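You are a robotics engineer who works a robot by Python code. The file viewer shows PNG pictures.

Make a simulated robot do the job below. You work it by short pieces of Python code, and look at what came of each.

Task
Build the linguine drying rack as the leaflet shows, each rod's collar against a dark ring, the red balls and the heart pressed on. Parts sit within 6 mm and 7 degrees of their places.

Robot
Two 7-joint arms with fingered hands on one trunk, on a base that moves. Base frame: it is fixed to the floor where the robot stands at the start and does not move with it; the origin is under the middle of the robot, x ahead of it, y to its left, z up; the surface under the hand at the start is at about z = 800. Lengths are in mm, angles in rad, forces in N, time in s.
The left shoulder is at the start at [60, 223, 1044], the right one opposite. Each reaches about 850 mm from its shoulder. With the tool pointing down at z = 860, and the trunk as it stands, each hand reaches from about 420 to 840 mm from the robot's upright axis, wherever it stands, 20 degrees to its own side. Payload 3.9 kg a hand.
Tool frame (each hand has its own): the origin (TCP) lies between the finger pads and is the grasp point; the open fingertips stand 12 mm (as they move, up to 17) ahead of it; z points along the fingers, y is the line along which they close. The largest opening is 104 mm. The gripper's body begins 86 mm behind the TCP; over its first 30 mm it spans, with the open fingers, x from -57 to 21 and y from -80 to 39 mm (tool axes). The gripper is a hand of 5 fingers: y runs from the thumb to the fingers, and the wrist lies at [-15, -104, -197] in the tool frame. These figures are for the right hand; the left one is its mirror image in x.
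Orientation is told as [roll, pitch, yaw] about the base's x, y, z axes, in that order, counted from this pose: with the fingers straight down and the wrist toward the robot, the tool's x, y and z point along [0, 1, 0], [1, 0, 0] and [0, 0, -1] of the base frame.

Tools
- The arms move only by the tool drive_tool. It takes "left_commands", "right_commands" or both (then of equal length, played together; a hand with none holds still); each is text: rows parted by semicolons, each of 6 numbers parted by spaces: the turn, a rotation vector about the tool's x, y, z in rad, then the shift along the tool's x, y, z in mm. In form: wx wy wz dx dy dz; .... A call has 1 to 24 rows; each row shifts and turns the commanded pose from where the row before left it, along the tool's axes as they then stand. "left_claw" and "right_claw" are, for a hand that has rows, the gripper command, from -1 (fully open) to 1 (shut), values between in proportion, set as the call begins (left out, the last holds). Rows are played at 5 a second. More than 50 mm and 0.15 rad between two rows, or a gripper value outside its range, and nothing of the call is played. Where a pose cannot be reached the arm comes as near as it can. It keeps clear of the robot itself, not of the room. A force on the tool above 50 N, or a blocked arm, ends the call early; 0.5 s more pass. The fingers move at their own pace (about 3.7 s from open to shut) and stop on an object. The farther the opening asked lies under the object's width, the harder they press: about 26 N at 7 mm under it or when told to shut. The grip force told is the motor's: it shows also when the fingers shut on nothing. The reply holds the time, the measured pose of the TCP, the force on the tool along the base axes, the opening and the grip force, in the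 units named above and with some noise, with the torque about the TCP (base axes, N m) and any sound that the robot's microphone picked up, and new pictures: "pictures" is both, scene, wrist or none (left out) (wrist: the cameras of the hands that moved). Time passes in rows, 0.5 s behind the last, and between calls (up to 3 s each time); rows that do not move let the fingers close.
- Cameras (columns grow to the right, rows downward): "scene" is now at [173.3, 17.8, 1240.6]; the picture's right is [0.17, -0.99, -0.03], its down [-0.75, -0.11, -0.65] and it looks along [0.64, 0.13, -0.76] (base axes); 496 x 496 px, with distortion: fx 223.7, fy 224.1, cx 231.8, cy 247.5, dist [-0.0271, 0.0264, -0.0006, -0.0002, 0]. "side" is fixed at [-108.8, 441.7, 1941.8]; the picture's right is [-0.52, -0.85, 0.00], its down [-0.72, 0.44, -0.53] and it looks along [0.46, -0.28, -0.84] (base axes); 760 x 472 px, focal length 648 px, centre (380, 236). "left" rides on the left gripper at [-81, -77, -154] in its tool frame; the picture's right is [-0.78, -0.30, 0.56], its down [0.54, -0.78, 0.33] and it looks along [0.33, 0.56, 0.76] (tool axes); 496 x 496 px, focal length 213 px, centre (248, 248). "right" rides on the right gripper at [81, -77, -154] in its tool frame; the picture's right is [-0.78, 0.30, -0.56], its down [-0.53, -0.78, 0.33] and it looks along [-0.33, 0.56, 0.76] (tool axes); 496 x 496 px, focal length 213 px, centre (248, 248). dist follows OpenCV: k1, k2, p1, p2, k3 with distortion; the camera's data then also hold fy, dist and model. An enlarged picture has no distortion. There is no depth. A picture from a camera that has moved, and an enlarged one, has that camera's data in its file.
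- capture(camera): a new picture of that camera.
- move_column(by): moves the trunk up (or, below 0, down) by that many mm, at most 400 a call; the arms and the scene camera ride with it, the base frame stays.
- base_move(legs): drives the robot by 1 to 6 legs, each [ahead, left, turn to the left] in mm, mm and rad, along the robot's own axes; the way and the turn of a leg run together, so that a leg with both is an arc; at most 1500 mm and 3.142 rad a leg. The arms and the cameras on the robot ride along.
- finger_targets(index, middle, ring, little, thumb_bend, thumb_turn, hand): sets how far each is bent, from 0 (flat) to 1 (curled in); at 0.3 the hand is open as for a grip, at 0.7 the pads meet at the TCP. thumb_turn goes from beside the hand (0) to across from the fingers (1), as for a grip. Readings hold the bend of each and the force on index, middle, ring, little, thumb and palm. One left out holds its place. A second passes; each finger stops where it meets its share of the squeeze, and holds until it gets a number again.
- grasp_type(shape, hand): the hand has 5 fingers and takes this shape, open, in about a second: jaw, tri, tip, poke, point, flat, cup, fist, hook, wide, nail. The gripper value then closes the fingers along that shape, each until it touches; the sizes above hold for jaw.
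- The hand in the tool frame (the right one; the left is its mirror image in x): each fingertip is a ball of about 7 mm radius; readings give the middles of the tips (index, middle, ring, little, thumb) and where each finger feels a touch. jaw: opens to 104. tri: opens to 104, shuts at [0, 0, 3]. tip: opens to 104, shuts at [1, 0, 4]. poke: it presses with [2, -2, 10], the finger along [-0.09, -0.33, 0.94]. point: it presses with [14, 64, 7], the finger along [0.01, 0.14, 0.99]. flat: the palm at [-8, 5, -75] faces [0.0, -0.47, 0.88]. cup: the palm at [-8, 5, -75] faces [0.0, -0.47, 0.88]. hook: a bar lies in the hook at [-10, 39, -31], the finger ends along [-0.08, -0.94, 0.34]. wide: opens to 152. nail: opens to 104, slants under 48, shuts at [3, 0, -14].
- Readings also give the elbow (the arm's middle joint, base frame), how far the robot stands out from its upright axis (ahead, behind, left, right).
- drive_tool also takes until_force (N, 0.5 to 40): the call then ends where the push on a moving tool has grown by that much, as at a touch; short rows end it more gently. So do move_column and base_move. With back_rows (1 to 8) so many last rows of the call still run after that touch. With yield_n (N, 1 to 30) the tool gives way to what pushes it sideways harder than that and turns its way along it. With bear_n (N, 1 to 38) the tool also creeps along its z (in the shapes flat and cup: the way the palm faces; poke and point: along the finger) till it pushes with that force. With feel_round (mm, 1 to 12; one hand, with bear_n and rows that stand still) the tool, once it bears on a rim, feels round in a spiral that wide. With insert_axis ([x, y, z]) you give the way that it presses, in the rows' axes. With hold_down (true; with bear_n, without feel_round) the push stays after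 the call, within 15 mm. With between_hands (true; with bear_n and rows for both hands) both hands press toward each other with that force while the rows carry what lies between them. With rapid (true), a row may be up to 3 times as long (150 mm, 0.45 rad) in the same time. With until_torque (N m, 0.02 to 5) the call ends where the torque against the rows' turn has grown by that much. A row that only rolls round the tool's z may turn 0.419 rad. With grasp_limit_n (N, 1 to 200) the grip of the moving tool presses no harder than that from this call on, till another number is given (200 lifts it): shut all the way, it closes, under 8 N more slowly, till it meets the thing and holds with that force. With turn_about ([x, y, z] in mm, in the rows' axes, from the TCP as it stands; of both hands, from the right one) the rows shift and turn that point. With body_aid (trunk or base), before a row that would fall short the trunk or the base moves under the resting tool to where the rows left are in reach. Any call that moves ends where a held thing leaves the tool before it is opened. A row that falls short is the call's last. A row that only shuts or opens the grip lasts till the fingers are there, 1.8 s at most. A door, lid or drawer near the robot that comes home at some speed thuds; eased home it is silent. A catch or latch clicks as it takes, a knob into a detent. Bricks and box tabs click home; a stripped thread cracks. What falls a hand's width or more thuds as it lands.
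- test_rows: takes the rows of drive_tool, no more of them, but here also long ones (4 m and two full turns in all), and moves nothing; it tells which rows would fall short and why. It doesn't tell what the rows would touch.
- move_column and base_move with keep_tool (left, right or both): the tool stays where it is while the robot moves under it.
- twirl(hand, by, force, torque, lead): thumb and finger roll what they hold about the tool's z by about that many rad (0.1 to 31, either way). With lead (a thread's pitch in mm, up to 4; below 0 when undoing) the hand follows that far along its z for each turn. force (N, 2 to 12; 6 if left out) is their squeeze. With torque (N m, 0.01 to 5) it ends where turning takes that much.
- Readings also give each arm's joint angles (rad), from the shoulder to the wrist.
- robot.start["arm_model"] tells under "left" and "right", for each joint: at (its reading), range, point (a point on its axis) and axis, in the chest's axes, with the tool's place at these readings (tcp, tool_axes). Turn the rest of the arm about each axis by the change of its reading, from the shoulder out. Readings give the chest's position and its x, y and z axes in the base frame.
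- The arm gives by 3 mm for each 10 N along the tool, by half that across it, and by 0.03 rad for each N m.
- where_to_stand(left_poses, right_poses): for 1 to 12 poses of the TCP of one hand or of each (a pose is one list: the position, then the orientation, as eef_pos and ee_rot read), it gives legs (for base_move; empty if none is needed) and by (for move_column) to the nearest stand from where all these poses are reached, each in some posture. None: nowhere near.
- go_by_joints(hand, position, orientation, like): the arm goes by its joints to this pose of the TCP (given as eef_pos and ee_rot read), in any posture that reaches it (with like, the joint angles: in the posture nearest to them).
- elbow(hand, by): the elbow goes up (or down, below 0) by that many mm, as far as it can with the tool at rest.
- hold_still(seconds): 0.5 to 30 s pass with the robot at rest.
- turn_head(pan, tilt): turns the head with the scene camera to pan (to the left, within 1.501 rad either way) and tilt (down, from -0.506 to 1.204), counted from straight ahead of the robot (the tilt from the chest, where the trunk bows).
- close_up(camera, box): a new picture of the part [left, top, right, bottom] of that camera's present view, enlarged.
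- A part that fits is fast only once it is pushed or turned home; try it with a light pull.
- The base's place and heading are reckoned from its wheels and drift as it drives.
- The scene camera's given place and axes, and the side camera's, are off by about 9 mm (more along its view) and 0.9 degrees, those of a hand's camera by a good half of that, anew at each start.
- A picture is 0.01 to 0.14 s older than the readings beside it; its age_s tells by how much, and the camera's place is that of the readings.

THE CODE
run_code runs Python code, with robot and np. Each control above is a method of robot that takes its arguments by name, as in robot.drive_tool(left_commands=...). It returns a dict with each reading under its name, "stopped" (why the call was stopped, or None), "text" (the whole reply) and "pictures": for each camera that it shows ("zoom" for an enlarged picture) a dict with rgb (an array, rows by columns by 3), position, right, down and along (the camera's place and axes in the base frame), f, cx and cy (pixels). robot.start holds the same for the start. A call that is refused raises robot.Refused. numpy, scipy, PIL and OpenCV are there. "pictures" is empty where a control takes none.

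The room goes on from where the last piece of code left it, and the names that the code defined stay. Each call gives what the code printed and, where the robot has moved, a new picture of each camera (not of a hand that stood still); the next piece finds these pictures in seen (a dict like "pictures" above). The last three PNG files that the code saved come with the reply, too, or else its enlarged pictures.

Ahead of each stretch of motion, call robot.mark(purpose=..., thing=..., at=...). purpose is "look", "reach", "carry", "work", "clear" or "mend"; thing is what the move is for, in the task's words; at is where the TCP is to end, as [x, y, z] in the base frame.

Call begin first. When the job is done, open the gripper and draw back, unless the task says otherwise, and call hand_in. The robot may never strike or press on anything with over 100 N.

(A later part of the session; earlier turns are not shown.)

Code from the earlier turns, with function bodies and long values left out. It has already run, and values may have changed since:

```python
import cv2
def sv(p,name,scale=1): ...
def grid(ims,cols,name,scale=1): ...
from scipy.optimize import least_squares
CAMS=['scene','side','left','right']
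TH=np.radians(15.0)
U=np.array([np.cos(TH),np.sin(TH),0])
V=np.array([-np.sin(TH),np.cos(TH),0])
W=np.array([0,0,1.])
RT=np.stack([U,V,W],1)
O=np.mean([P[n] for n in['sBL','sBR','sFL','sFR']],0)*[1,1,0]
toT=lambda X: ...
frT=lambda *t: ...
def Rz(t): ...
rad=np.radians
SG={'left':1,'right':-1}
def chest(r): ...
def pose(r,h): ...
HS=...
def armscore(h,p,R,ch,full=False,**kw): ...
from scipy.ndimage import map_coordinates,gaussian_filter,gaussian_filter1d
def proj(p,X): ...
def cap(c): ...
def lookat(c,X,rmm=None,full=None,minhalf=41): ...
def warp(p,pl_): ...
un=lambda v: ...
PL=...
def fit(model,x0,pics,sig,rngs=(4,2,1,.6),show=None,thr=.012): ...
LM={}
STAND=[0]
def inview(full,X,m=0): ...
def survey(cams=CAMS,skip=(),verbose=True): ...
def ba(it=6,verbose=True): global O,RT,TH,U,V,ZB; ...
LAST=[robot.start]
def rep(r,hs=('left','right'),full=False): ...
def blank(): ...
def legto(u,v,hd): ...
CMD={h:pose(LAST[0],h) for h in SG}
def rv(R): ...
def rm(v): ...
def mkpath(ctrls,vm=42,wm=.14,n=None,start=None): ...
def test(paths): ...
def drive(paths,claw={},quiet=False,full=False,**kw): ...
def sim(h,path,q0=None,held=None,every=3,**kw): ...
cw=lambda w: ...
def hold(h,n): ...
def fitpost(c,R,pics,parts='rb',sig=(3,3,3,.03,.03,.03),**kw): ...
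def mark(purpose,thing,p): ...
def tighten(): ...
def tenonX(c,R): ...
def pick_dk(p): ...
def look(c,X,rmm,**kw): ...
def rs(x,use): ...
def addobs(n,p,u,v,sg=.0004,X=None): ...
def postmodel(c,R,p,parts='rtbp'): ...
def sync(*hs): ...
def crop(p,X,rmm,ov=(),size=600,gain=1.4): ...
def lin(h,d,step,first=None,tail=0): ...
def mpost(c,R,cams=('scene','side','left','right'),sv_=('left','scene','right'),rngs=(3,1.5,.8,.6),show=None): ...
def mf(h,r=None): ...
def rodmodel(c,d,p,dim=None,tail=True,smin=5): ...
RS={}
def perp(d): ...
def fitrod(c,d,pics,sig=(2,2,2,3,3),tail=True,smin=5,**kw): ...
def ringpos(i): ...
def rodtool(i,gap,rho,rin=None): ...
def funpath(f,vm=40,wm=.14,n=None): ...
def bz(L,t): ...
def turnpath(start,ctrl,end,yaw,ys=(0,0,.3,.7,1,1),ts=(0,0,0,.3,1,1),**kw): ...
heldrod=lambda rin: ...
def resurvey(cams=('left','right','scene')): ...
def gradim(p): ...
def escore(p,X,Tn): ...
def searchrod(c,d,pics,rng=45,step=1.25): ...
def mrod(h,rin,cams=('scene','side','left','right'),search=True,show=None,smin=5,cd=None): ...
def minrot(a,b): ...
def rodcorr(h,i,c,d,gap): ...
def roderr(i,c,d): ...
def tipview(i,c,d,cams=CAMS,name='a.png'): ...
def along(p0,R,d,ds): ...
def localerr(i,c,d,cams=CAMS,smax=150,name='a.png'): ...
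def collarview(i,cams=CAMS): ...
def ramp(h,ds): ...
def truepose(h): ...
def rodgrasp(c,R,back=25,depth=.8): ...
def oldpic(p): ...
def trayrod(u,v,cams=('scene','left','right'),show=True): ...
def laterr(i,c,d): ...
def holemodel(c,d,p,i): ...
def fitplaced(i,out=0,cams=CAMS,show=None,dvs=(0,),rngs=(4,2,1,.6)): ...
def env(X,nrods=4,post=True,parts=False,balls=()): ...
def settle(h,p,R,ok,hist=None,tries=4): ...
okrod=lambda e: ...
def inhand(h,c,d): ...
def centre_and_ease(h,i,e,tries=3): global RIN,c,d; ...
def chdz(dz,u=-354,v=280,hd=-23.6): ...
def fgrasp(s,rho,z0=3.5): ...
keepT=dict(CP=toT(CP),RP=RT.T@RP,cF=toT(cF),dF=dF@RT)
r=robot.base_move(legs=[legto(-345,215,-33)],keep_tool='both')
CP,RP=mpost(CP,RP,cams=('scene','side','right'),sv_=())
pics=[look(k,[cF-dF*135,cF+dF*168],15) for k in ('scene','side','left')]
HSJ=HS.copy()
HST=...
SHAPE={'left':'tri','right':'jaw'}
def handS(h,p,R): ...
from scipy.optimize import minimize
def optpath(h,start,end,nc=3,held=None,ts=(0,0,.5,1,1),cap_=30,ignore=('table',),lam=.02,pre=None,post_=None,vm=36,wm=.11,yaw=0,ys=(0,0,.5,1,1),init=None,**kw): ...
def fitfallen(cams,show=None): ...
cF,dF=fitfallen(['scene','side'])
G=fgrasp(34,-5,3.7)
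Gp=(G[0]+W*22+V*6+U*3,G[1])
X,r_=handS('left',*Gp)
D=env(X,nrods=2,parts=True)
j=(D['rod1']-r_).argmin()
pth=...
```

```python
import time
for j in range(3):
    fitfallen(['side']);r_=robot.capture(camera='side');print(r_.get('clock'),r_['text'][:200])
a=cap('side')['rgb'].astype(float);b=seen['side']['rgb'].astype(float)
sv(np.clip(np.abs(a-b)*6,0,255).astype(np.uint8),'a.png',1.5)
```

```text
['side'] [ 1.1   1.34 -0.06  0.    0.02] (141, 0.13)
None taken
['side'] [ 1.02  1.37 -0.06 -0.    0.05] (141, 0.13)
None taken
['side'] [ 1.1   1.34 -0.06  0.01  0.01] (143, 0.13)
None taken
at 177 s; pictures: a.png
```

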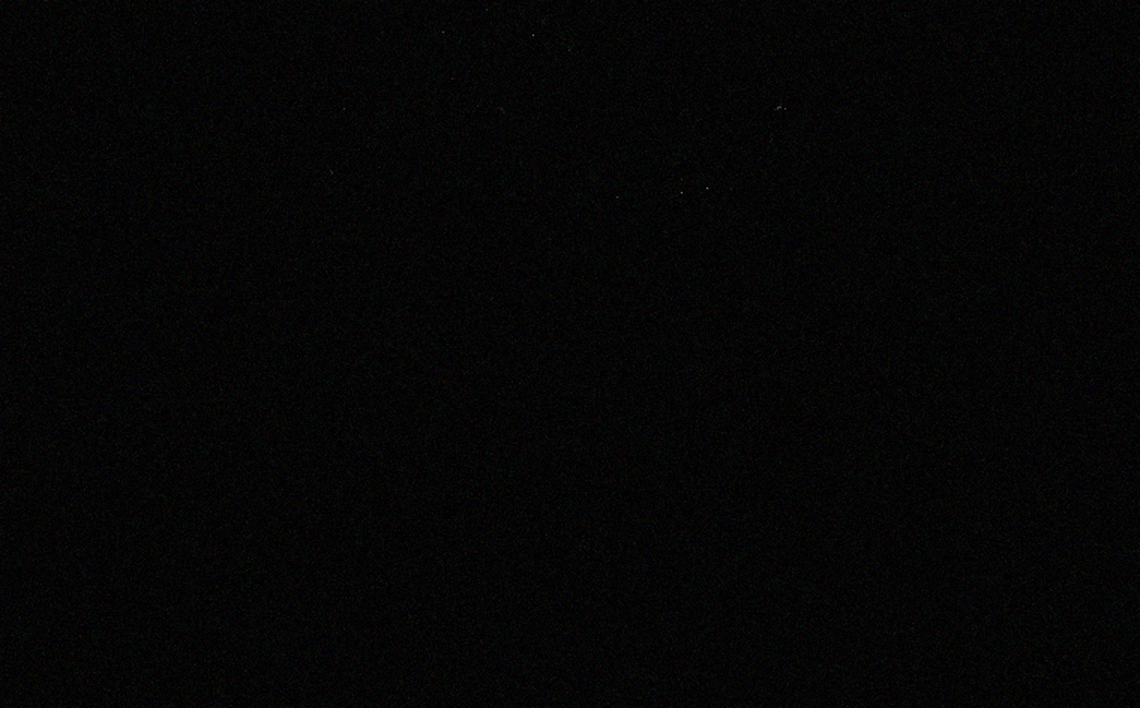

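```python
pth=turnpath(CMD['left'],[frT(190,36,995),frT(211,91,962),frT(160,93,882)],Gp,0,ts=(0,.2,.6,1,1),vm=19,wm=.1)
mark('mend','third rod',G[0])
r=drive({'left':pth},claw={'left':cw(26)},full=True)
survey(['left','scene']);tighten();ba(it=3,verbose=False)
print(len(pth));fitfallen(['left']);fitfallen(['scene']);print((truepose('left')[0]-CMD['left'][0])@RT)
inhand('left',cF,dF);blank()
```

```text
left err T [ 0.5   1.04 -1.73] deg [ 0.19 -0.05  0.03]
t 180.0 stopped: None []
left T [152.   41.5 848.5] rot [-0.14  0.09 -1.78] F [-1.1  -0.63  0.2 ] M [ 0.04 -0.02  0.02] w 25.6 g 0.0 
   q [1.215, 0.497, -1.536, 1.056, 1.925, -1.077, -1.047] ff [0.1, 0.0, 0.0, 0.0, 0.1, 0.0]
   tips [[-9.0, 19.9, 3.8], [9.1, 19.8, 4.7], [24.4, -6.5, -56.6], [35.9, -8.2, -61.9], [0.5, -21.0, 2.6]] []
left {'L': 0, 'M': 5} []
scene {'L': 19, 'M': 5} ['b1', 'b2', 'b3']
14
['left'] [ 0.23  1.09  0.04 -0.01  0.  ] (107, 0.28)
['scene'] [ 0.96  1.57  0.18 -0.01  0.06] (119, 0.15)
[ 0.97  2.13 -2.12]
in hand: at x=0 [ 0.   10.87 22.52] dir [-99.98  -0.24   2.17] collar [36.73 10.96 21.72]
at 180 s; pictures: scene, left, side, z.png
```

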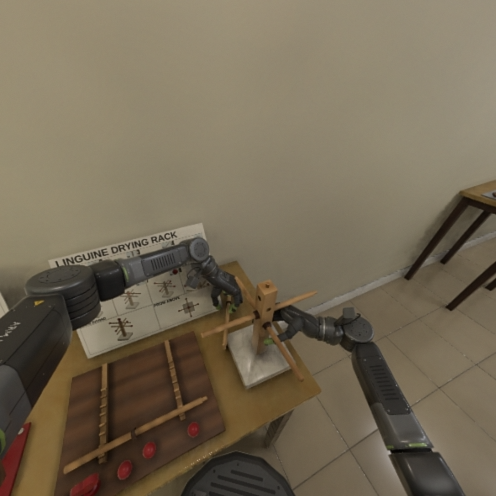

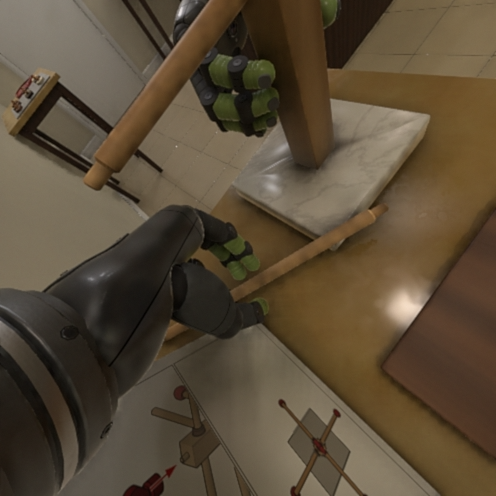

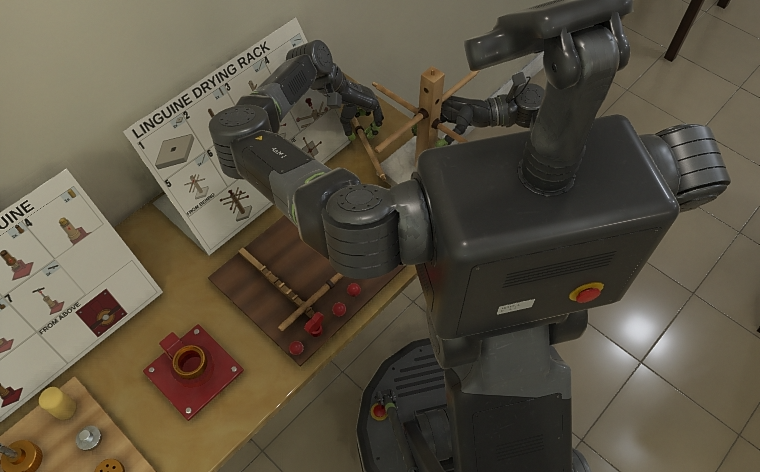

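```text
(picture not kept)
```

```python
print({n:(pl_['g'].shape,pl_['res'],pl_['half'],len(pl_['f'])) for n,pl_ in PL.items()})
hp=lambda x:gaussian_filter(x,1.3)-gaussian_filter(x,9)
DEN={}
for n,pl_ in PL.items():
    t=hp(pl_['g']).astype(np.float32);H=int(pl_['half']*.7);f=np.array(pl_['f']);m=np.zeros(t.shape,np.uint8)
    lo=np.maximum(f.min(0)-H*(1 if n=='L' else 0),H+int(5/pl_['res'])+1);hi=np.minimum(f.max(0)+H*(1 if n=='L' else 0),np.array(t.shape[::-1])-H-int(5/pl_['res'])-2);m[lo[1]:hi[1],lo[0]:hi[0]]=1
    F=cv2.goodFeaturesToTrack(t,140,.02,H*.9,mask=m,blockSize=H)[:,0].astype(int);DEN[n]=(t,H,F);print(n,len(F))
ims=[]
for n in PL:
    g=PL[n]['g'];im=np.stack([np.clip((g-g.min())/(g.max()-g.min())*255,0,255)]*3,-1).astype(np.uint8).copy()
    for j,i in DEN[n][2]: cv2.circle(im,(int(j),int(i)),3,(255,0,0),-1)
    for j,i in PL[n]['f']: cv2.circle(im,(int(j),int(i)),3,(0,255,0),-1)
    ims.append(im)
grid(ims,2,'a.png',.9)
```

```text
{'L': ((712, 950), 0.5, 22, 30), 'M': ((500, 500), 0.4, 30, 14)}
L 140
M 4
at 180 s; pictures: a.png
```

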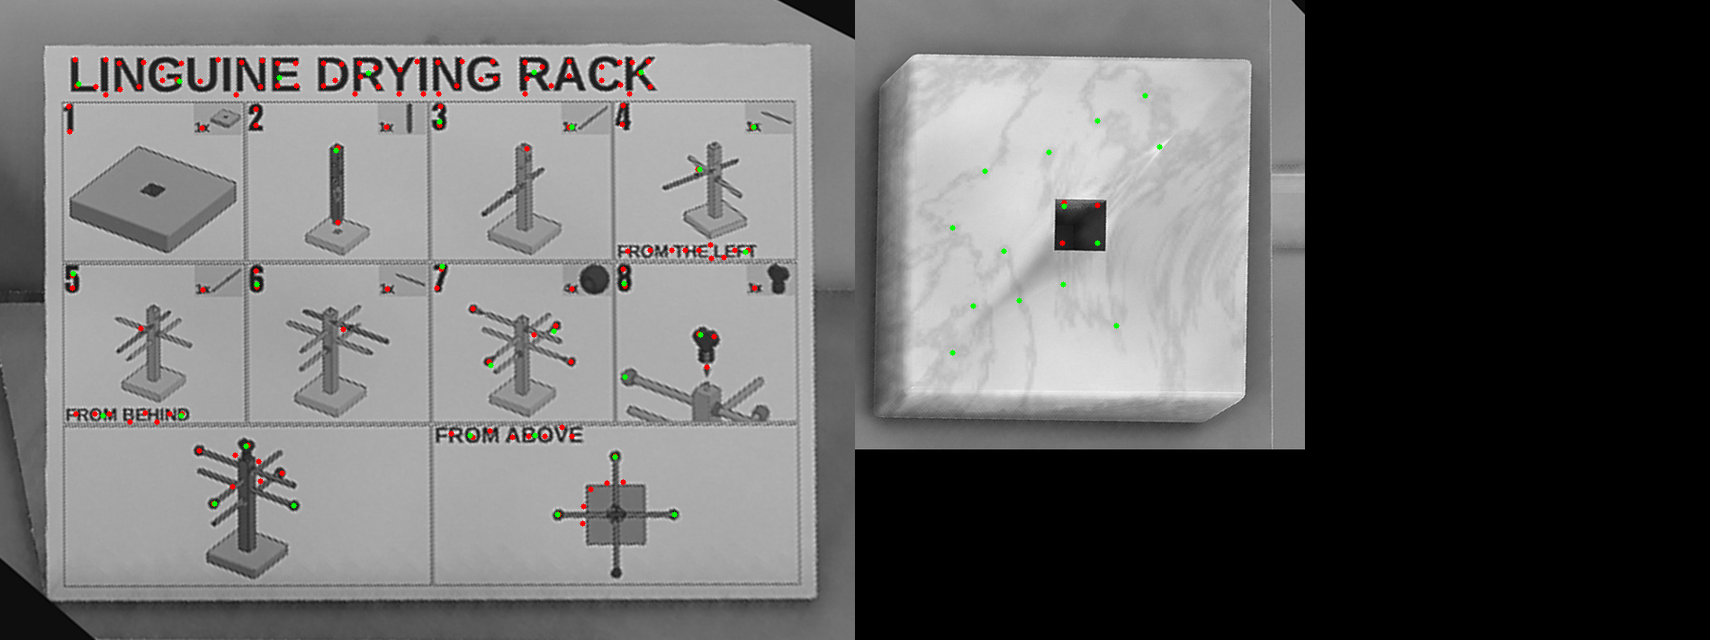

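```python
ex=(np.array([(615,572),(615,514),(587,486),(645,486),(587,543),(645,543),(797,581),(796,423),(760,412),(706,395),(433,584),(615,457),(558,514),(674,514),(625,377),(706,340),(795,261),(793,103),(432,424),(613,424),(613,261),(760,382),(530,395),(715,222)])/.9).round().astype(int)
DEN['L']=(DEN['L'][0],16,np.r_[DEN['L'][2][::2],ex]);DEN['M']=(DEN['M'][0],28,np.array([f for f in PL['M']['f'] if np.hypot(f[0]-250,f[1]-250)>60]))
def planemap(n):
    f=np.array(PL[n]['f'],float);X=np.array([LM['%s%02d'%(n,k)] for k in range(len(f))]);m=X.mean(0);E=np.linalg.svd(X-m)[2][:2]
    Hm=cv2.findHomography(f,(X-m)@E.T,0)[0];g=lambda q:m+cv2.perspectiveTransform(np.array(q,float)[None],Hm)[0]@E
    planemap.res=np.linalg.norm(g(f)-X,axis=1);return g
DK={}
_pick=pick_dk
def pick_dk(p):
    k=(p['cam'],)+tuple(np.round(p['position'],3))
    if k in DK: p['dk']=DK[k];return p
    return _pick(p)
def refine(c,verbose=True):
    full=pick_dk(cap(c));OB=[]
    for n in DEN:
        pl_=PL[n];t,H,F=DEN[n];X=planemap(n)(F);iv=inview(full,X,3)
        if iv.sum()<2: continue
        p=lookat(c,X[iv],16,full);p.update({k:full[k] for k in()});p=pick_dk(p);g,m=warp(p,pl_);g=hp(g).astype(np.float32);S=int(5/pl_['res']);o=[]
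        for (j,i),x3 in zip(F[iv],X[iv]):
            if not m[i-H:i+H+1,j-H:j+H+1].all() or min(i,j)<H+S: continue
            cc=cv2.matchTemplate(g[i-H-S:i+H+S+1,j-H-S:j+H+S+1],t[i-H:i+H+1,j-H:j+H+1],cv2.TM_CCOEFF_NORMED);y,x=np.unravel_index(cc.argmax(),cc.shape)
            if cc[y,x]<.72 or min(x,y)==0 or y==cc.shape[0]-1 or x==cc.shape[1]-1: continue
            dx=.5*(cc[y,x-1]-cc[y,x+1])/(cc[y,x-1]-2*cc[y,x]+cc[y,x+1]);dy=.5*(cc[y-1,x]-cc[y+1,x])/(cc[y-1,x]-2*cc[y,x]+cc[y+1,x])
            o.append((x3,proj(p,pl_['o']+pl_['res']*((j+x+dx-S)*pl_['a']+(i+y+dy-S)*pl_['b']))))
        if o: OB.append((n,p,np.array([a for a,b in o]),np.array([b for a,b in o])))
    if sum(len(o[2]) for o in OB)<3:
        if verbose: print(c,'no features')
        return False
    sg=np.array([.6,.6,.6,.002,.002,.002])
    def rs(x):
        out=[]
        for n,p,X,uv in OB: p['dk']=x;out.append(((proj(p,X)-uv)*np.linalg.norm(X-p['position'],axis=1)[:,None]/p['f']).ravel()/.2)
        return np.concatenate(out)
    x=np.zeros(6)+full.get('dk',0)
    for cs in(5,1.5):
        def f(x): r=rs(x);return np.r_[np.sign(r)*cs*np.sqrt(np.log1p((r/cs)**2)),x/sg]
        x=least_squares(f,x,x_scale=sg).x
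    DK[(c,)+tuple(np.round(full['position'],3))]=x
    if verbose: print(c,[(o[0],len(o[2])) for o in OB],'dk',x[:3],x[3:]*1000,'res %.2f'%(np.median(np.abs(rs(x)))*.2))
    return True
for n in DEN: planemap(n);print(n,np.median(planemap.res),planemap.res.max())
for k in CAMS: refine(k)
for k in('left','scene','side'): fitfallen([k])
print((truepose('left')[0]-CMD['left'][0])@RT);inhand('left',cF,dF)
p=look('left',[cF+dF*20,cF+dF*168],15);RS.clear()
grid([crop(p,cF+dF*s,28,[rodmodel(cF,dF,p)[0]],gain=1.6) for s in(50,100,150)],3,'a.png')
```

```text
L 0.062601776953013 0.11963942517935221
M 0.1356887036095612 0.2979889986996562
scene [('L', 69), ('M', 6)] dk [ 0.01  0.52 -0.11] [ 0.55 -1.54 -0.66] res 0.06
side [('L', 67), ('M', 2)] dk [-0.15 -0.02  0.01] [-0.05  0.1   0.08] res 0.05
left [('L', 12), ('M', 5)] dk [ 0.49  1.3  -0.36] [-0.95  0.4  -1.52] res 0.11
right [('L', 10), ('M', 2)] dk [ 0.21 -0.31  1.1 ] [-0.31 -0.65  0.33] res 0.06
['left'] [ 0.53  1.25 -0.05  0.   -0.  ] (109, 0.27)
['scene'] [ 1.    1.56  0.3  -0.01  0.05] (119, 0.14)
['side'] [ 0.9   1.33 -0.2  -0.02  0.14] (129, 0.22)
[ 1.32  2.42 -2.14]
in hand: at x=0 [ 0.   11.23 22.5 ] dir [-99.98  -0.23   2.17] collar [36.54 11.32 21.71]
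at 180 s; pictures: a.png
```

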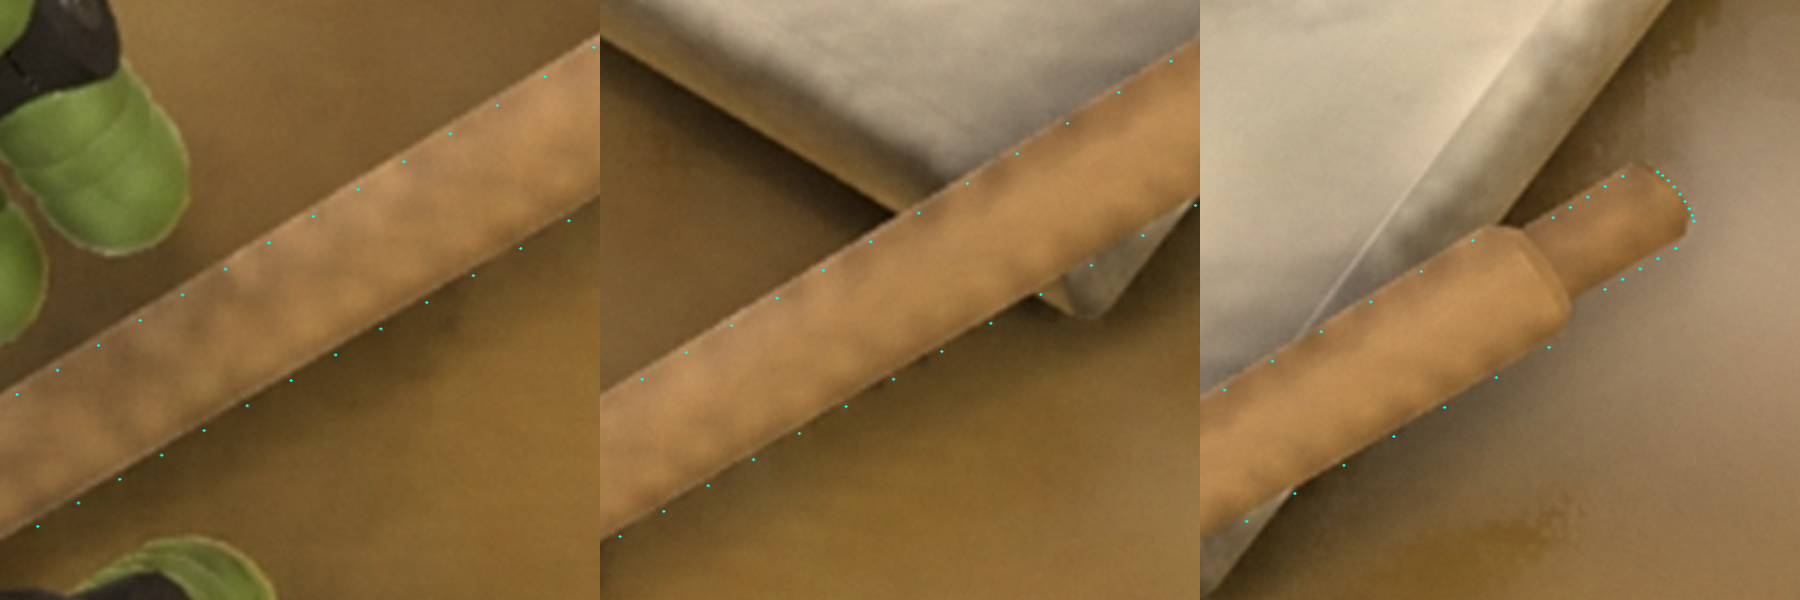

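```python
cF=cF+W*.3
G=fgrasp(33,-5,3.6)
def resurvey(cams=CAMS):
    for k in cams: refine(k,False)
res0=truepose('left')[0]-CMD['left'][0]
tgt=(G[0]-res0*.6,G[1])
r=drive(mkpath({'left':[(tgt[0]+W*14,G[1]),tgt]},vm=12,n=4))
refine('left');a,b=inhand('left',cF,dF);print((truepose('left')[0]-CMD['left'][0])@RT);fitfallen(['left']);blank()
```

```text
left err T [-1.   -0.45 -0.91] deg [-0.02 -0.2   0.12]
t 181.7 stopped: None []
left T [147.77  32.7  828.7 ] rot [-0.13  0.09 -1.78] F [ 0.39 -0.1   0.  ] M [ 0.03 -0.01  0.03] w 25.6 g 0.0 
   q [1.18, 0.449, -1.529, 0.988, 1.918, -1.059, -1.08] ff [0.0, 0.0, 0.0, 0.0, 0.0, 0.0]
left [('L', 6), ('M', 5)] dk [ 0.21  0.83 -0.93] [-0.74 -0.62 -0.54] res 0.08
in hand: at x=0 [ 0.   -1.14  4.45] dir [-99.99  -0.36   1.66] collar [33.67 -1.02  3.89]
[-0.27  0.63 -0.47]
['left'] [0.65 1.37 0.05 0.01 0.02] (109, 0.24)
at 182 s; pictures: scene, left, side, z.png
```

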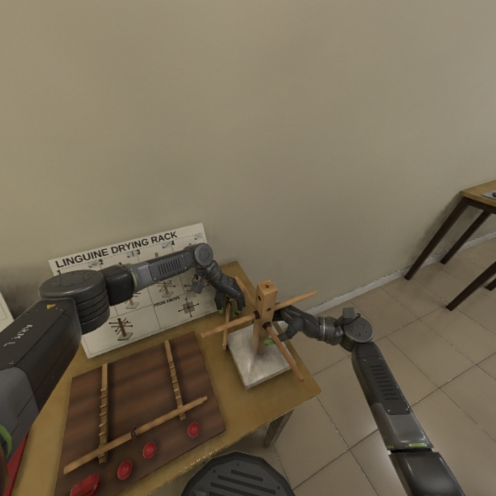

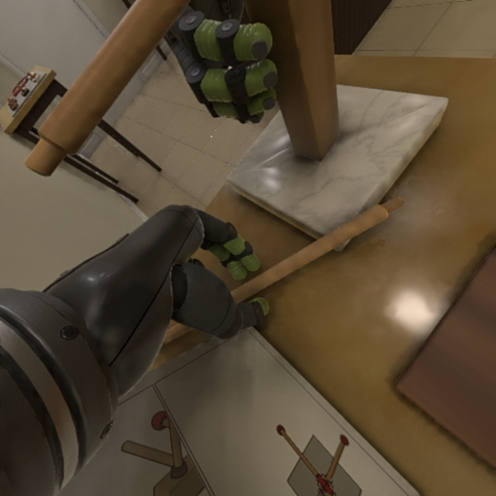

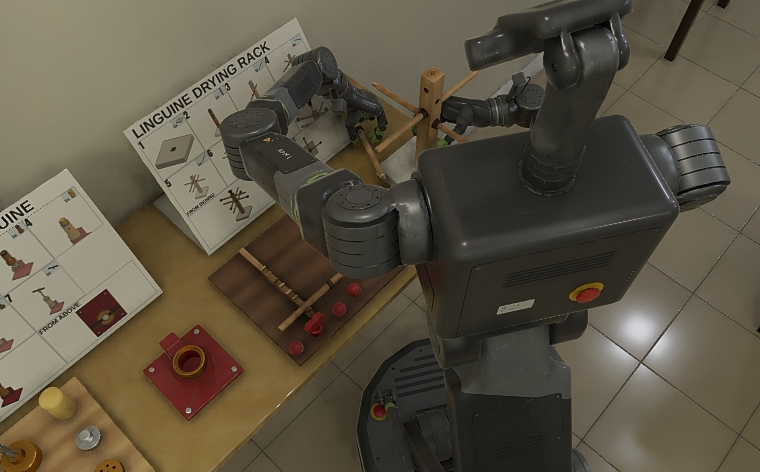

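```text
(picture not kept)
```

```python
r=drive({'left':ramp('left',[G[1]@[0,-.3,.8]])},quiet=True)
refine('left');a,b=inhand('left',cF,dF);z0=(a-b*a[0]/b[0])[2];print(toT(pose(r,'left')[0]))
if 2.9<z0<4.2:
    r=drive({'left':hold('left',2)},claw={'left':1},grasp_limit_n=14,full=True)
    refine('left');inhand('left',cF,dF);fitfallen(['left'])
p=look('left',G[0],35);grid([crop(p,G[0],33,gain=2.2),crop(look('side',G[0],45),G[0],43,gain=2.2),crop(look('scene',G[0],45),G[0],43,gain=2.2)],3,'a.png')
```

```text
left [('L', 6), ('M', 5)] dk [ 0.4   0.79 -0.75] [-1.3   0.29 -0.32] res 0.06
in hand: at x=0 [0.   0.25 3.24] dir [-99.98  -0.34   1.7 ] collar [33.42  0.36  2.67]
[148.69  33.8  827.9 ]
left err T [-0.35 -0.09 -1.14] deg [ 0.19 -0.05  0.14]
t 184.1 stopped: None []
left T [148.49  33.44 827.7 ] rot [-0.14  0.09 -1.78] F [-0.49  1.27  0.6 ] M [-0.01  0.   -0.02] w 5.5 g 13.7 
   q [1.178, 0.45, -1.527, 0.988, 1.918, -1.059, -1.082] ff [7.0, 6.5, 0.0, 0.0, 13.3, 0.1]
   tips [[-9.6, 8.8, 4.3], [8.9, 9.1, 3.9], [25.2, -7.4, -62.3], [36.4, -8.3, -66.9], [0.0, -12.8, 2.4]] [('left_touch', [[-9.2, 4.3, 3.9], [9.1, 4.6, 3.1], None, None, [0.3, -7.5, 3.1]])]
left [('L', 7), ('M', 5)] dk [ 0.42  0.71 -0.63] [-1.39 -0.16  0.04] res 0.05
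in hand: at x=0 [ 0.   -0.31  3.05] dir [-99.98  -0.36   2.05] collar [33.35 -0.19  2.37]
['left'] [ 1.54  2.3  -0.55  0.06  0.01] (104, 0.17)
at 184 s; pictures: scene, left, side, a.png
```

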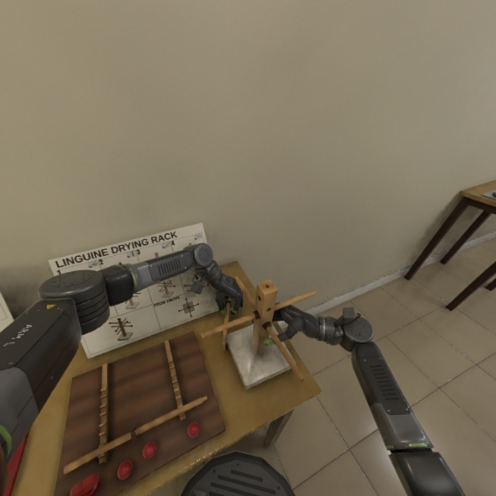

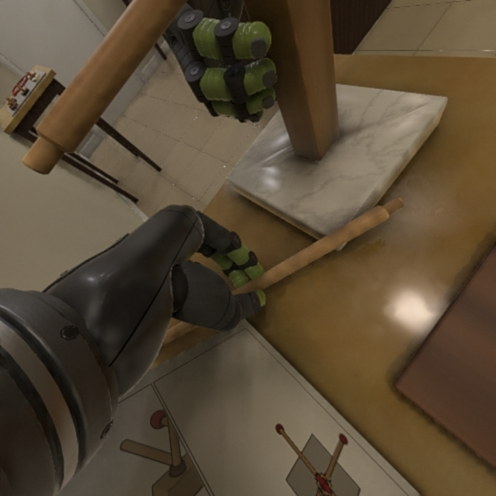

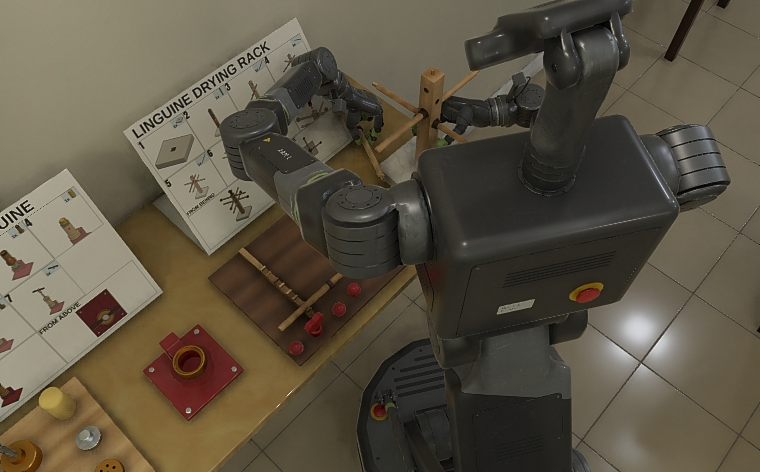

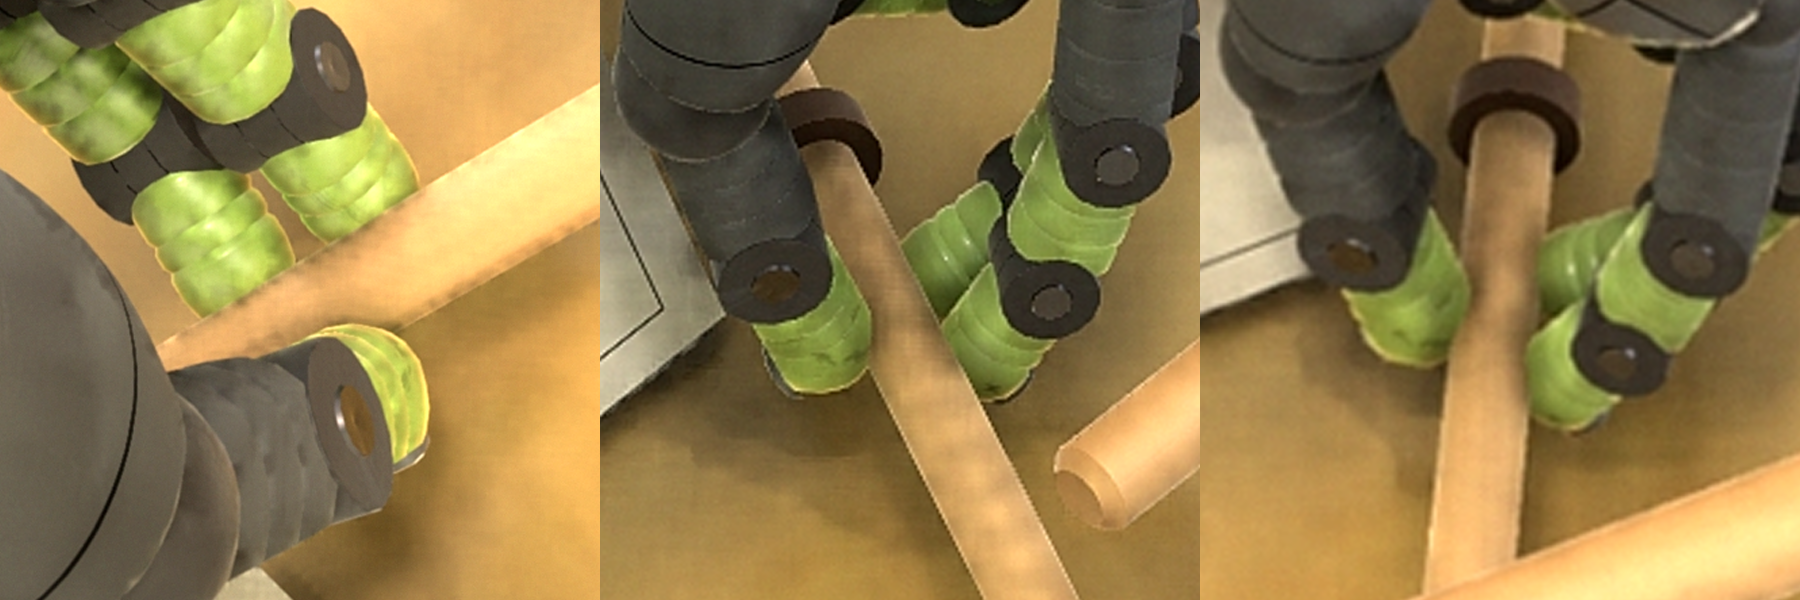

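```python
r=drive({'left':ramp('left',[W*2+V*.3,W*8+V*3+U*1,W*16+V*7+U*3,W*20+V*10+U*4])},full=True)
resurvey()
RIN=(np.array([33.3,-1.6,2.4]),un(np.array([-1,-.004,.02])))
c,d,RIN=mrod('left',RIN,cams=('scene','side','left'),search=False);RIN=inhand('left',c,d)
E=rodtool(2,14,28,RIN)
pth=optpath('left',CMD['left'],E,held=heldrod(RIN),nrods=2,ts=(0,0,.2,.8,1,1),init=[frT(175,90,890),frT(195,85,960),frT(185,50,1060)],vm=24,wm=.08,cap_=28,lam=.04,ignore=('table','base'))
sim('left',pth,held=heldrod(RIN),nrods=2,every=1);test({'left':pth});blank()
```

```text
left err T [-1.02  0.72 -1.44] deg [ 0.03 -0.1   0.08]
t 185.3 stopped: None []
left T [151.82  44.25 847.4 ] rot [-0.13  0.09 -1.78] F [-0.24  0.27 -0.8 ] M [0.01 0.03 0.01] w 5.5 g 14.4 
   q [1.203, 0.501, -1.518, 1.052, 1.913, -1.082, -1.052] ff [7.3, 6.2, 0.1, 0.0, 13.6, 0.0]
   tips [[-9.2, 8.2, 3.8], [8.9, 9.1, 3.9], [25.8, -4.1, -65.1], [37.1, -5.5, -69.3], [0.0, -12.8, 2.4]] [('left_touch', [[-8.7, 4.1, 3.5], [9.5, 3.8, 3.4], None, None, [0.0, -8.1, 3.0]])]
rod collar [183.85  31.62 840.13] dir*160 [-140.81   73.83   17.98] (256, 0.14)
in hand: at x=0 [ 0.   -2.67  4.58] dir [-99.95  -2.07   2.23] collar [35.43 -1.94  3.79]
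ctrl [[263.0, -71.0, 915.0], [141.0, 105.0, 1034.0], [218.0, -9.0, 1014.0]]
0 T [160.  36. 854.] q [ 1.2   0.46 -1.48  0.97  1.9  -1.13 -1.08] dq 0.08 arm 26 hand rod1 17 held leaf 15
1 T [175.  22. 866.] q [ 1.24  0.4  -1.48  0.85  1.94 -1.17 -1.13] dq 0.12 arm 19 hand rod1 14 held leaf 24
2 T [188.  10. 883.] q [ 1.28  0.35 -1.48  0.76  1.98 -1.2  -1.16] dq 0.09 arm 17 hand leaf 20 held leaf 32
3 T [197.   5. 904.] q [ 1.31  0.36 -1.48  0.76  2.   -1.2  -1.15] dq 0.03 arm 20 hand rod1 23 held wall 34
4 T [200.   6. 927.] q [ 1.33  0.43 -1.47  0.86  2.02 -1.16 -1.1 ] dq 0.10 arm 31 hand rod1 26 held wall 28
5 T [199.  11. 950.] q [ 1.34  0.52 -1.46  1.    2.04 -1.1  -1.02] dq 0.14 arm 47 hand rod1 23 held wall 26
6 T [197.  16. 968.] q [ 1.35  0.6  -1.45  1.13  2.05 -1.02 -0.96] dq 0.13 arm 60 hand rod1 23 held rod1 24
7 T [194.  21. 982.] q [ 1.35  0.68 -1.44  1.23  2.06 -0.94 -0.91] dq 0.11 arm 71 hand rod1 24 held rod1 23
8 T [191.  23. 994.] q [ 1.34  0.74 -1.43  1.33  2.06 -0.86 -0.86] dq 0.09 arm 80 hand rod1 30 held rod1 24
9 T [ 189.   23. 1005.] q [ 1.33  0.78 -1.42  1.4   2.06 -0.78 -0.82] dq 0.08 arm 88 hand rod1 38 held rod1 26
10 T [ 187.   21. 1014.] q [ 1.31  0.82 -1.41  1.46  2.05 -0.69 -0.78] dq 0.09 arm 94 hand rod1 46 held leaf 26
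11 T [ 185.   15. 1022.] q [ 1.3   0.84 -1.41  1.52  2.03 -0.59 -0.73] dq 0.09 arm 100 hand rod1 53 held leaf 28
12 T [ 179.    4. 1031.] q [ 1.29  0.86 -1.41  1.58  1.97 -0.49 -0.64] dq 0.10 arm 111 hand rod1 49 held post 30
13 T [ 167.   -0. 1039.] q [ 1.29  0.87 -1.41  1.64  1.88 -0.45 -0.52] dq 0.12 arm 126 hand rod1 49 held post 18
14 T [ 161.    0. 1043.] q [ 1.3   0.87 -1.41  1.67  1.84 -0.44 -0.47] dq 0.05 arm 127 hand rod1 51 held post 11
every row is in reach
left fingertips at the last pose, as now bent (base frame): [[750.0, -73.0, 1042.0], [768.0, -69.0, 1042.0], [773.0, -21.0, 1096.0], [783.0, -15.0, 1100.0], [754.0, -53.0, 1033.0]]
at 185 s; pictures: scene, left, side, z.png
```

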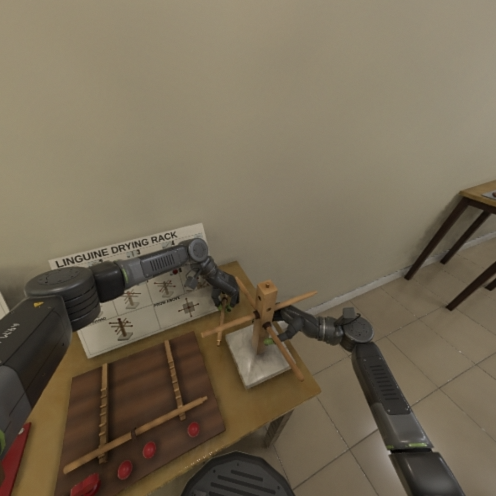

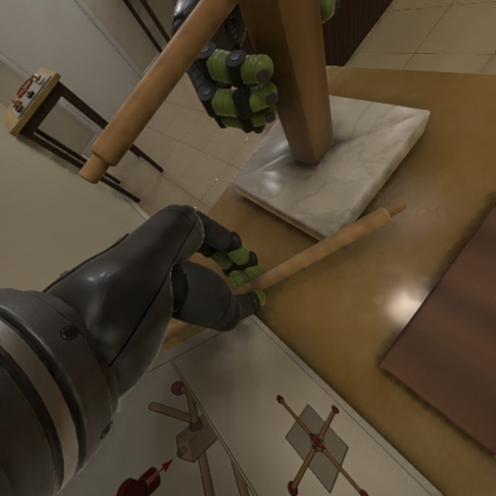

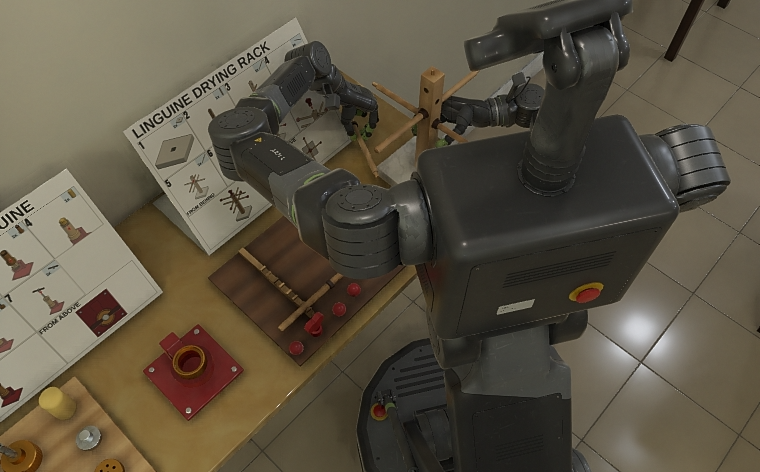

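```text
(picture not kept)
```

```python
CP,RP=mpost(CP,RP,sv_=())
tr=truepose('right');print('right',toT(tr[0]));du=float(np.clip(toT(CP)[0]-.7-toT(tr[0])[0],-4,4));n=len(pth)
mark('carry','third rod',rodtool(2,-100,28,RIN)[0])
r=drive({'left':pth,'right':ramp('right',[U*du*min(1,(k+1)/2) for k in range(n)])},claw={'right':1},full=True)
for k in CAMS: refine(k)
CP,RP=mpost(CP,RP,sv_=())
c,d,RIN=mrod('left',RIN);RIN=inhand('left',c,d);roderr(2,c,d);tipview(2,c,d)
```

```text
post [ 0.02  0.02 -0.1 ] [ 0.05 -0.02  0.3 ] (600, 0.13)
right [ -2.1   -0.01 931.01]
left err T [-0.93  0.57 -1.64] deg [-0.22 -0.22  0.1 ]
right err T [-0.46 -0.67 -1.  ] deg [-0.06 -0.11  0.05]
t 188.8 stopped: None []
left T [ 160.15    0.8  1041.2 ] rot [-0.03 -0.49 -1.28] F [-0.88 -0.59 -0.1 ] M [ 0.02 -0.01 -0.01] w 6.1 g 14.3 
   q [1.293, 0.88, -1.414, 1.681, 1.826, -0.435, -0.461] ff [8.0, 6.1, 0.1, 0.1, 14.1, 0.1]
   tips [[-7.9, 9.1, 4.4], [8.9, 9.1, 3.9], [24.9, -4.3, -65.6], [37.0, -4.9, -71.5], [0.0, -12.8, 2.4]] [('left_touch', [[-8.0, 4.7, 2.7], [9.4, 3.5, 3.9], None, None, [0.3, -8.1, 3.4]])]
right T [ -0.91  -1.09 932.3 ] rot [ 1.41 -0.04  0.25] F [-1.49 -0.53  0.2 ] M [-0.05 -0.15  0.03] w 23.4 g 26.2 
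   q [0.335, 0.232, -0.339, 1.384, 1.765, -1.215, -0.035] ff [13.1, 5.9, 4.2, 2.1, 25.9, 0.1]
   tips [[5.4, 19.9, 3.6], [-11.1, 20.0, 5.0], [-27.7, 21.2, 0.2], [-42.3, 18.1, -11.2], [-0.1, -20.1, 2.7]] [('right_touch', [[5.7, 16.0, 4.1], [-9.8, 16.3, 2.7], [-28.4, 14.8, -0.4], [-42.7, 15.0, -8.7], [0.0, -16.1, 2.5]])]
scene [('L', 48), ('M', 6)] dk [-0.3   0.23 -0.31] [ 0.27 -1.1  -0.79] res 0.05
side [('L', 60), ('M', 1)] dk [0.02 0.06 0.12] [ 0.03  0.   -0.06] res 0.05
left [('L', 11), ('M', 1)] dk [-0.13  0.7  -0.16] [-1.32 -2.02 -0.47] res 0.10
right [('L', 25), ('M', 2)] dk [0.32 0.22 0.29] [-1.1  -1.56  0.07] res 0.05
post [ 0.17 -0.15 -0.06] [ 0.01 -0.02  0.68] (703, 0.13)
rod collar [ 195.08    1.7  1037.35] dir*160 [-159.96   -1.63    3.27] (321, 0.16)
in hand: at x=0 [ 0.   -1.24  2.62] dir [-100.     -0.53    0.22] collar [34.17 -1.06  2.55]
tip gap 12.8 lateral at ring [ 0.   -0.12  2.87] angle [-0.01  1.19 -0.1 ]
at 189 s; pictures: scene, right, left, side, a.png
```

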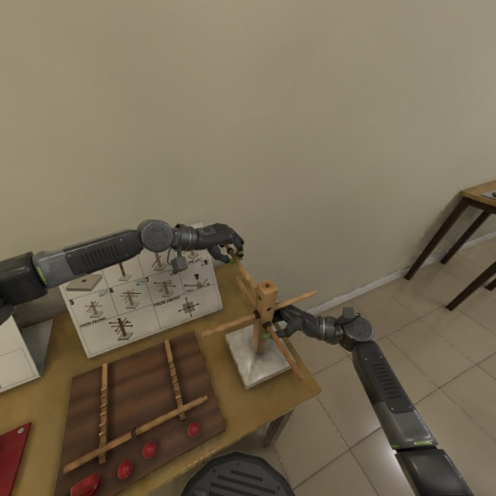

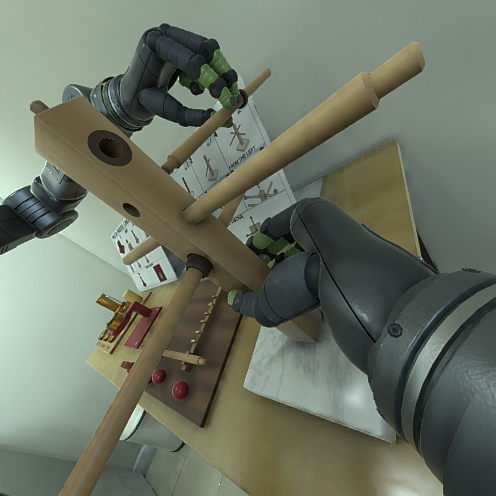

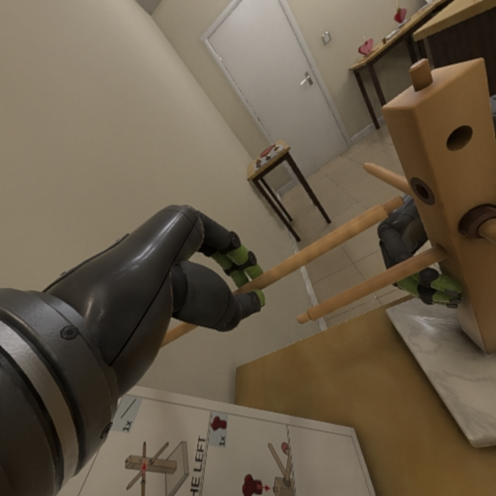

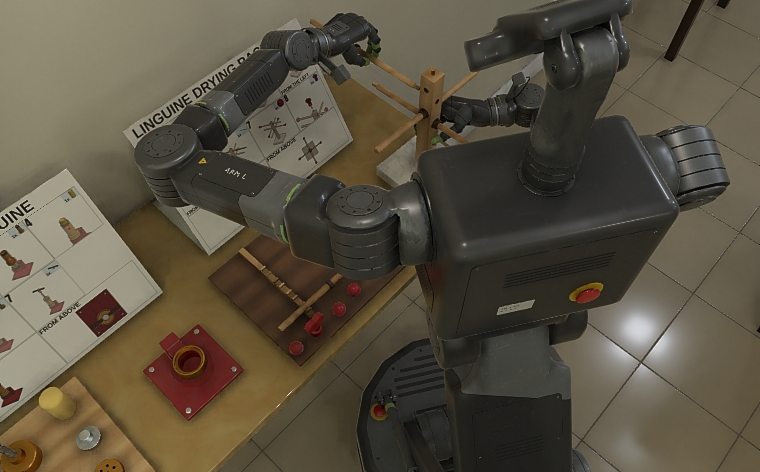

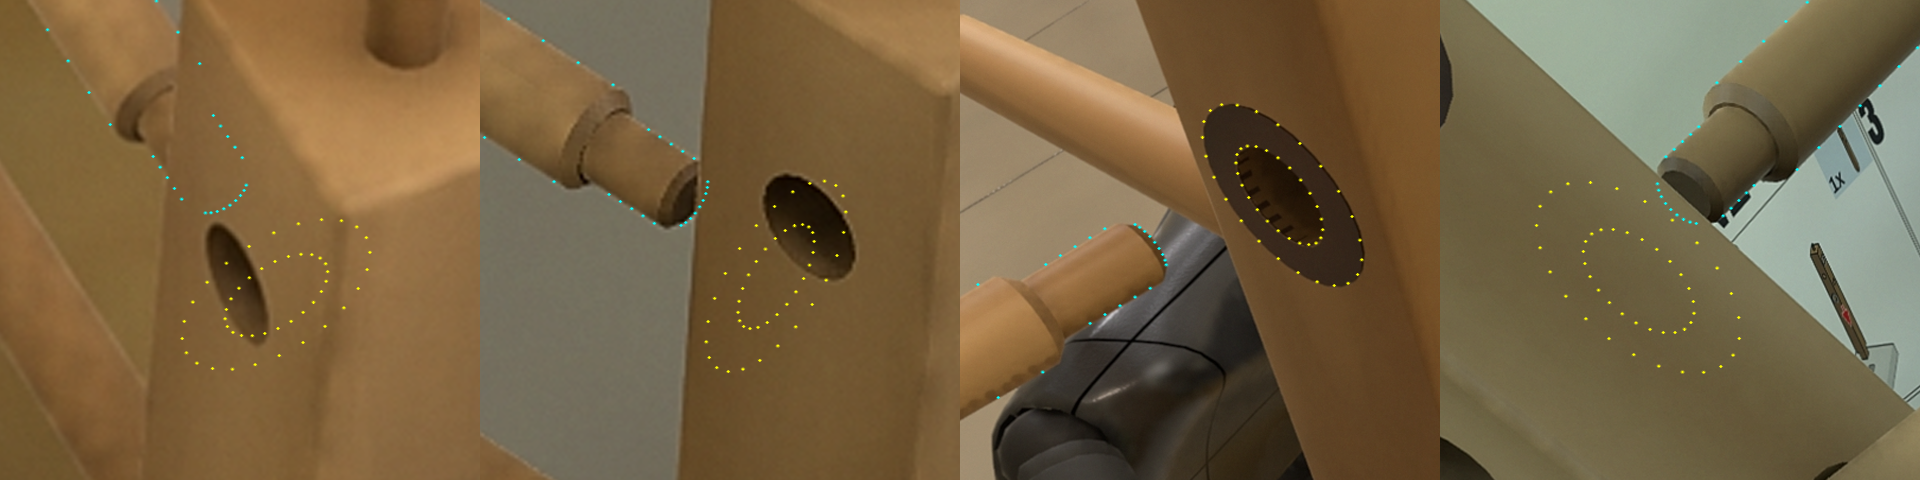

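```python
def meas(h,i):
    global c,d,RIN,CP,RP
    resurvey();CP,RP=fitpost(CP,RP,[look(k,[CP-W*10,CP+W*285],20) for k in CAMS],parts='rbp',rngs=(1.5,.8,.6))
    tp=truepose(h);c,d,_=mrod(h,RIN,search=False,cd=(tp[0]+tp[1]@RIN[0],tp[1]@RIN[1]));RIN=inhand(h,c,d);roderr(i,c,d);rc,rd=ringpos(i)
    return laterr(i,c,d),-(c+d*166-rc)@rd
rc,rd=ringpos(2)
r=drive(mkpath({'left':[rodcorr('left',2,c,d,2.5)]},n=2),quiet=True)
e,g=meas('left',2)
if np.linalg.norm(e)<2.2:
    r=drive({'left':ramp('left',[-e*.7+rd*s for s in np.linspace(0,g+9.5,4)[1:]])},until_force=3,quiet=True)
    e,g=meas('left',2)
el=localerr(2,c,d)
```

```text
rod collar [ 184.14    1.88 1037.66] dir*160 [-159.99   -1.61    0.8 ] (307, 0.16)
in hand: at x=0 [ 0.   -2.05  2.88] dir [-100.     -0.38    0.18] collar [31.89 -1.93  2.82]
tip gap 1.9 lateral at ring [-0.    0.15  0.35] angle [-0.    0.31 -0.13]
rod collar [ 170.61    1.85 1037.63] dir*160 [-159.95   -3.73    1.2 ] (251, 0.13)
in hand: at x=0 [ 0.   -2.02  2.13] dir [-99.99   0.91   0.77] collar [33.08 -2.32  1.88]
tip gap -11.8 lateral at ring [ 0.02 -1.58  0.78] angle [-0.    0.42  0.71]
scene n [-0.01  0.92 -0.4 ] off -1.60 r 6.11 None (23, 0.1)
side n [-0.01  0.79 -0.62] off -1.75 r 5.88 None (40, 0.01)
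left n [-0.01  0.59 -0.81] off -1.45 r 5.89 (60, 0.06) (50, 0.04)
right n [ 0.   -0.04  1.  ] off 0.81 r 5.95 None (39, 0.0)
lateral [ 0.02 -1.49  0.76] res [-0.07  0.11 -0.04  0.01]
at 191 s; pictures: scene, left, side, a.png
```

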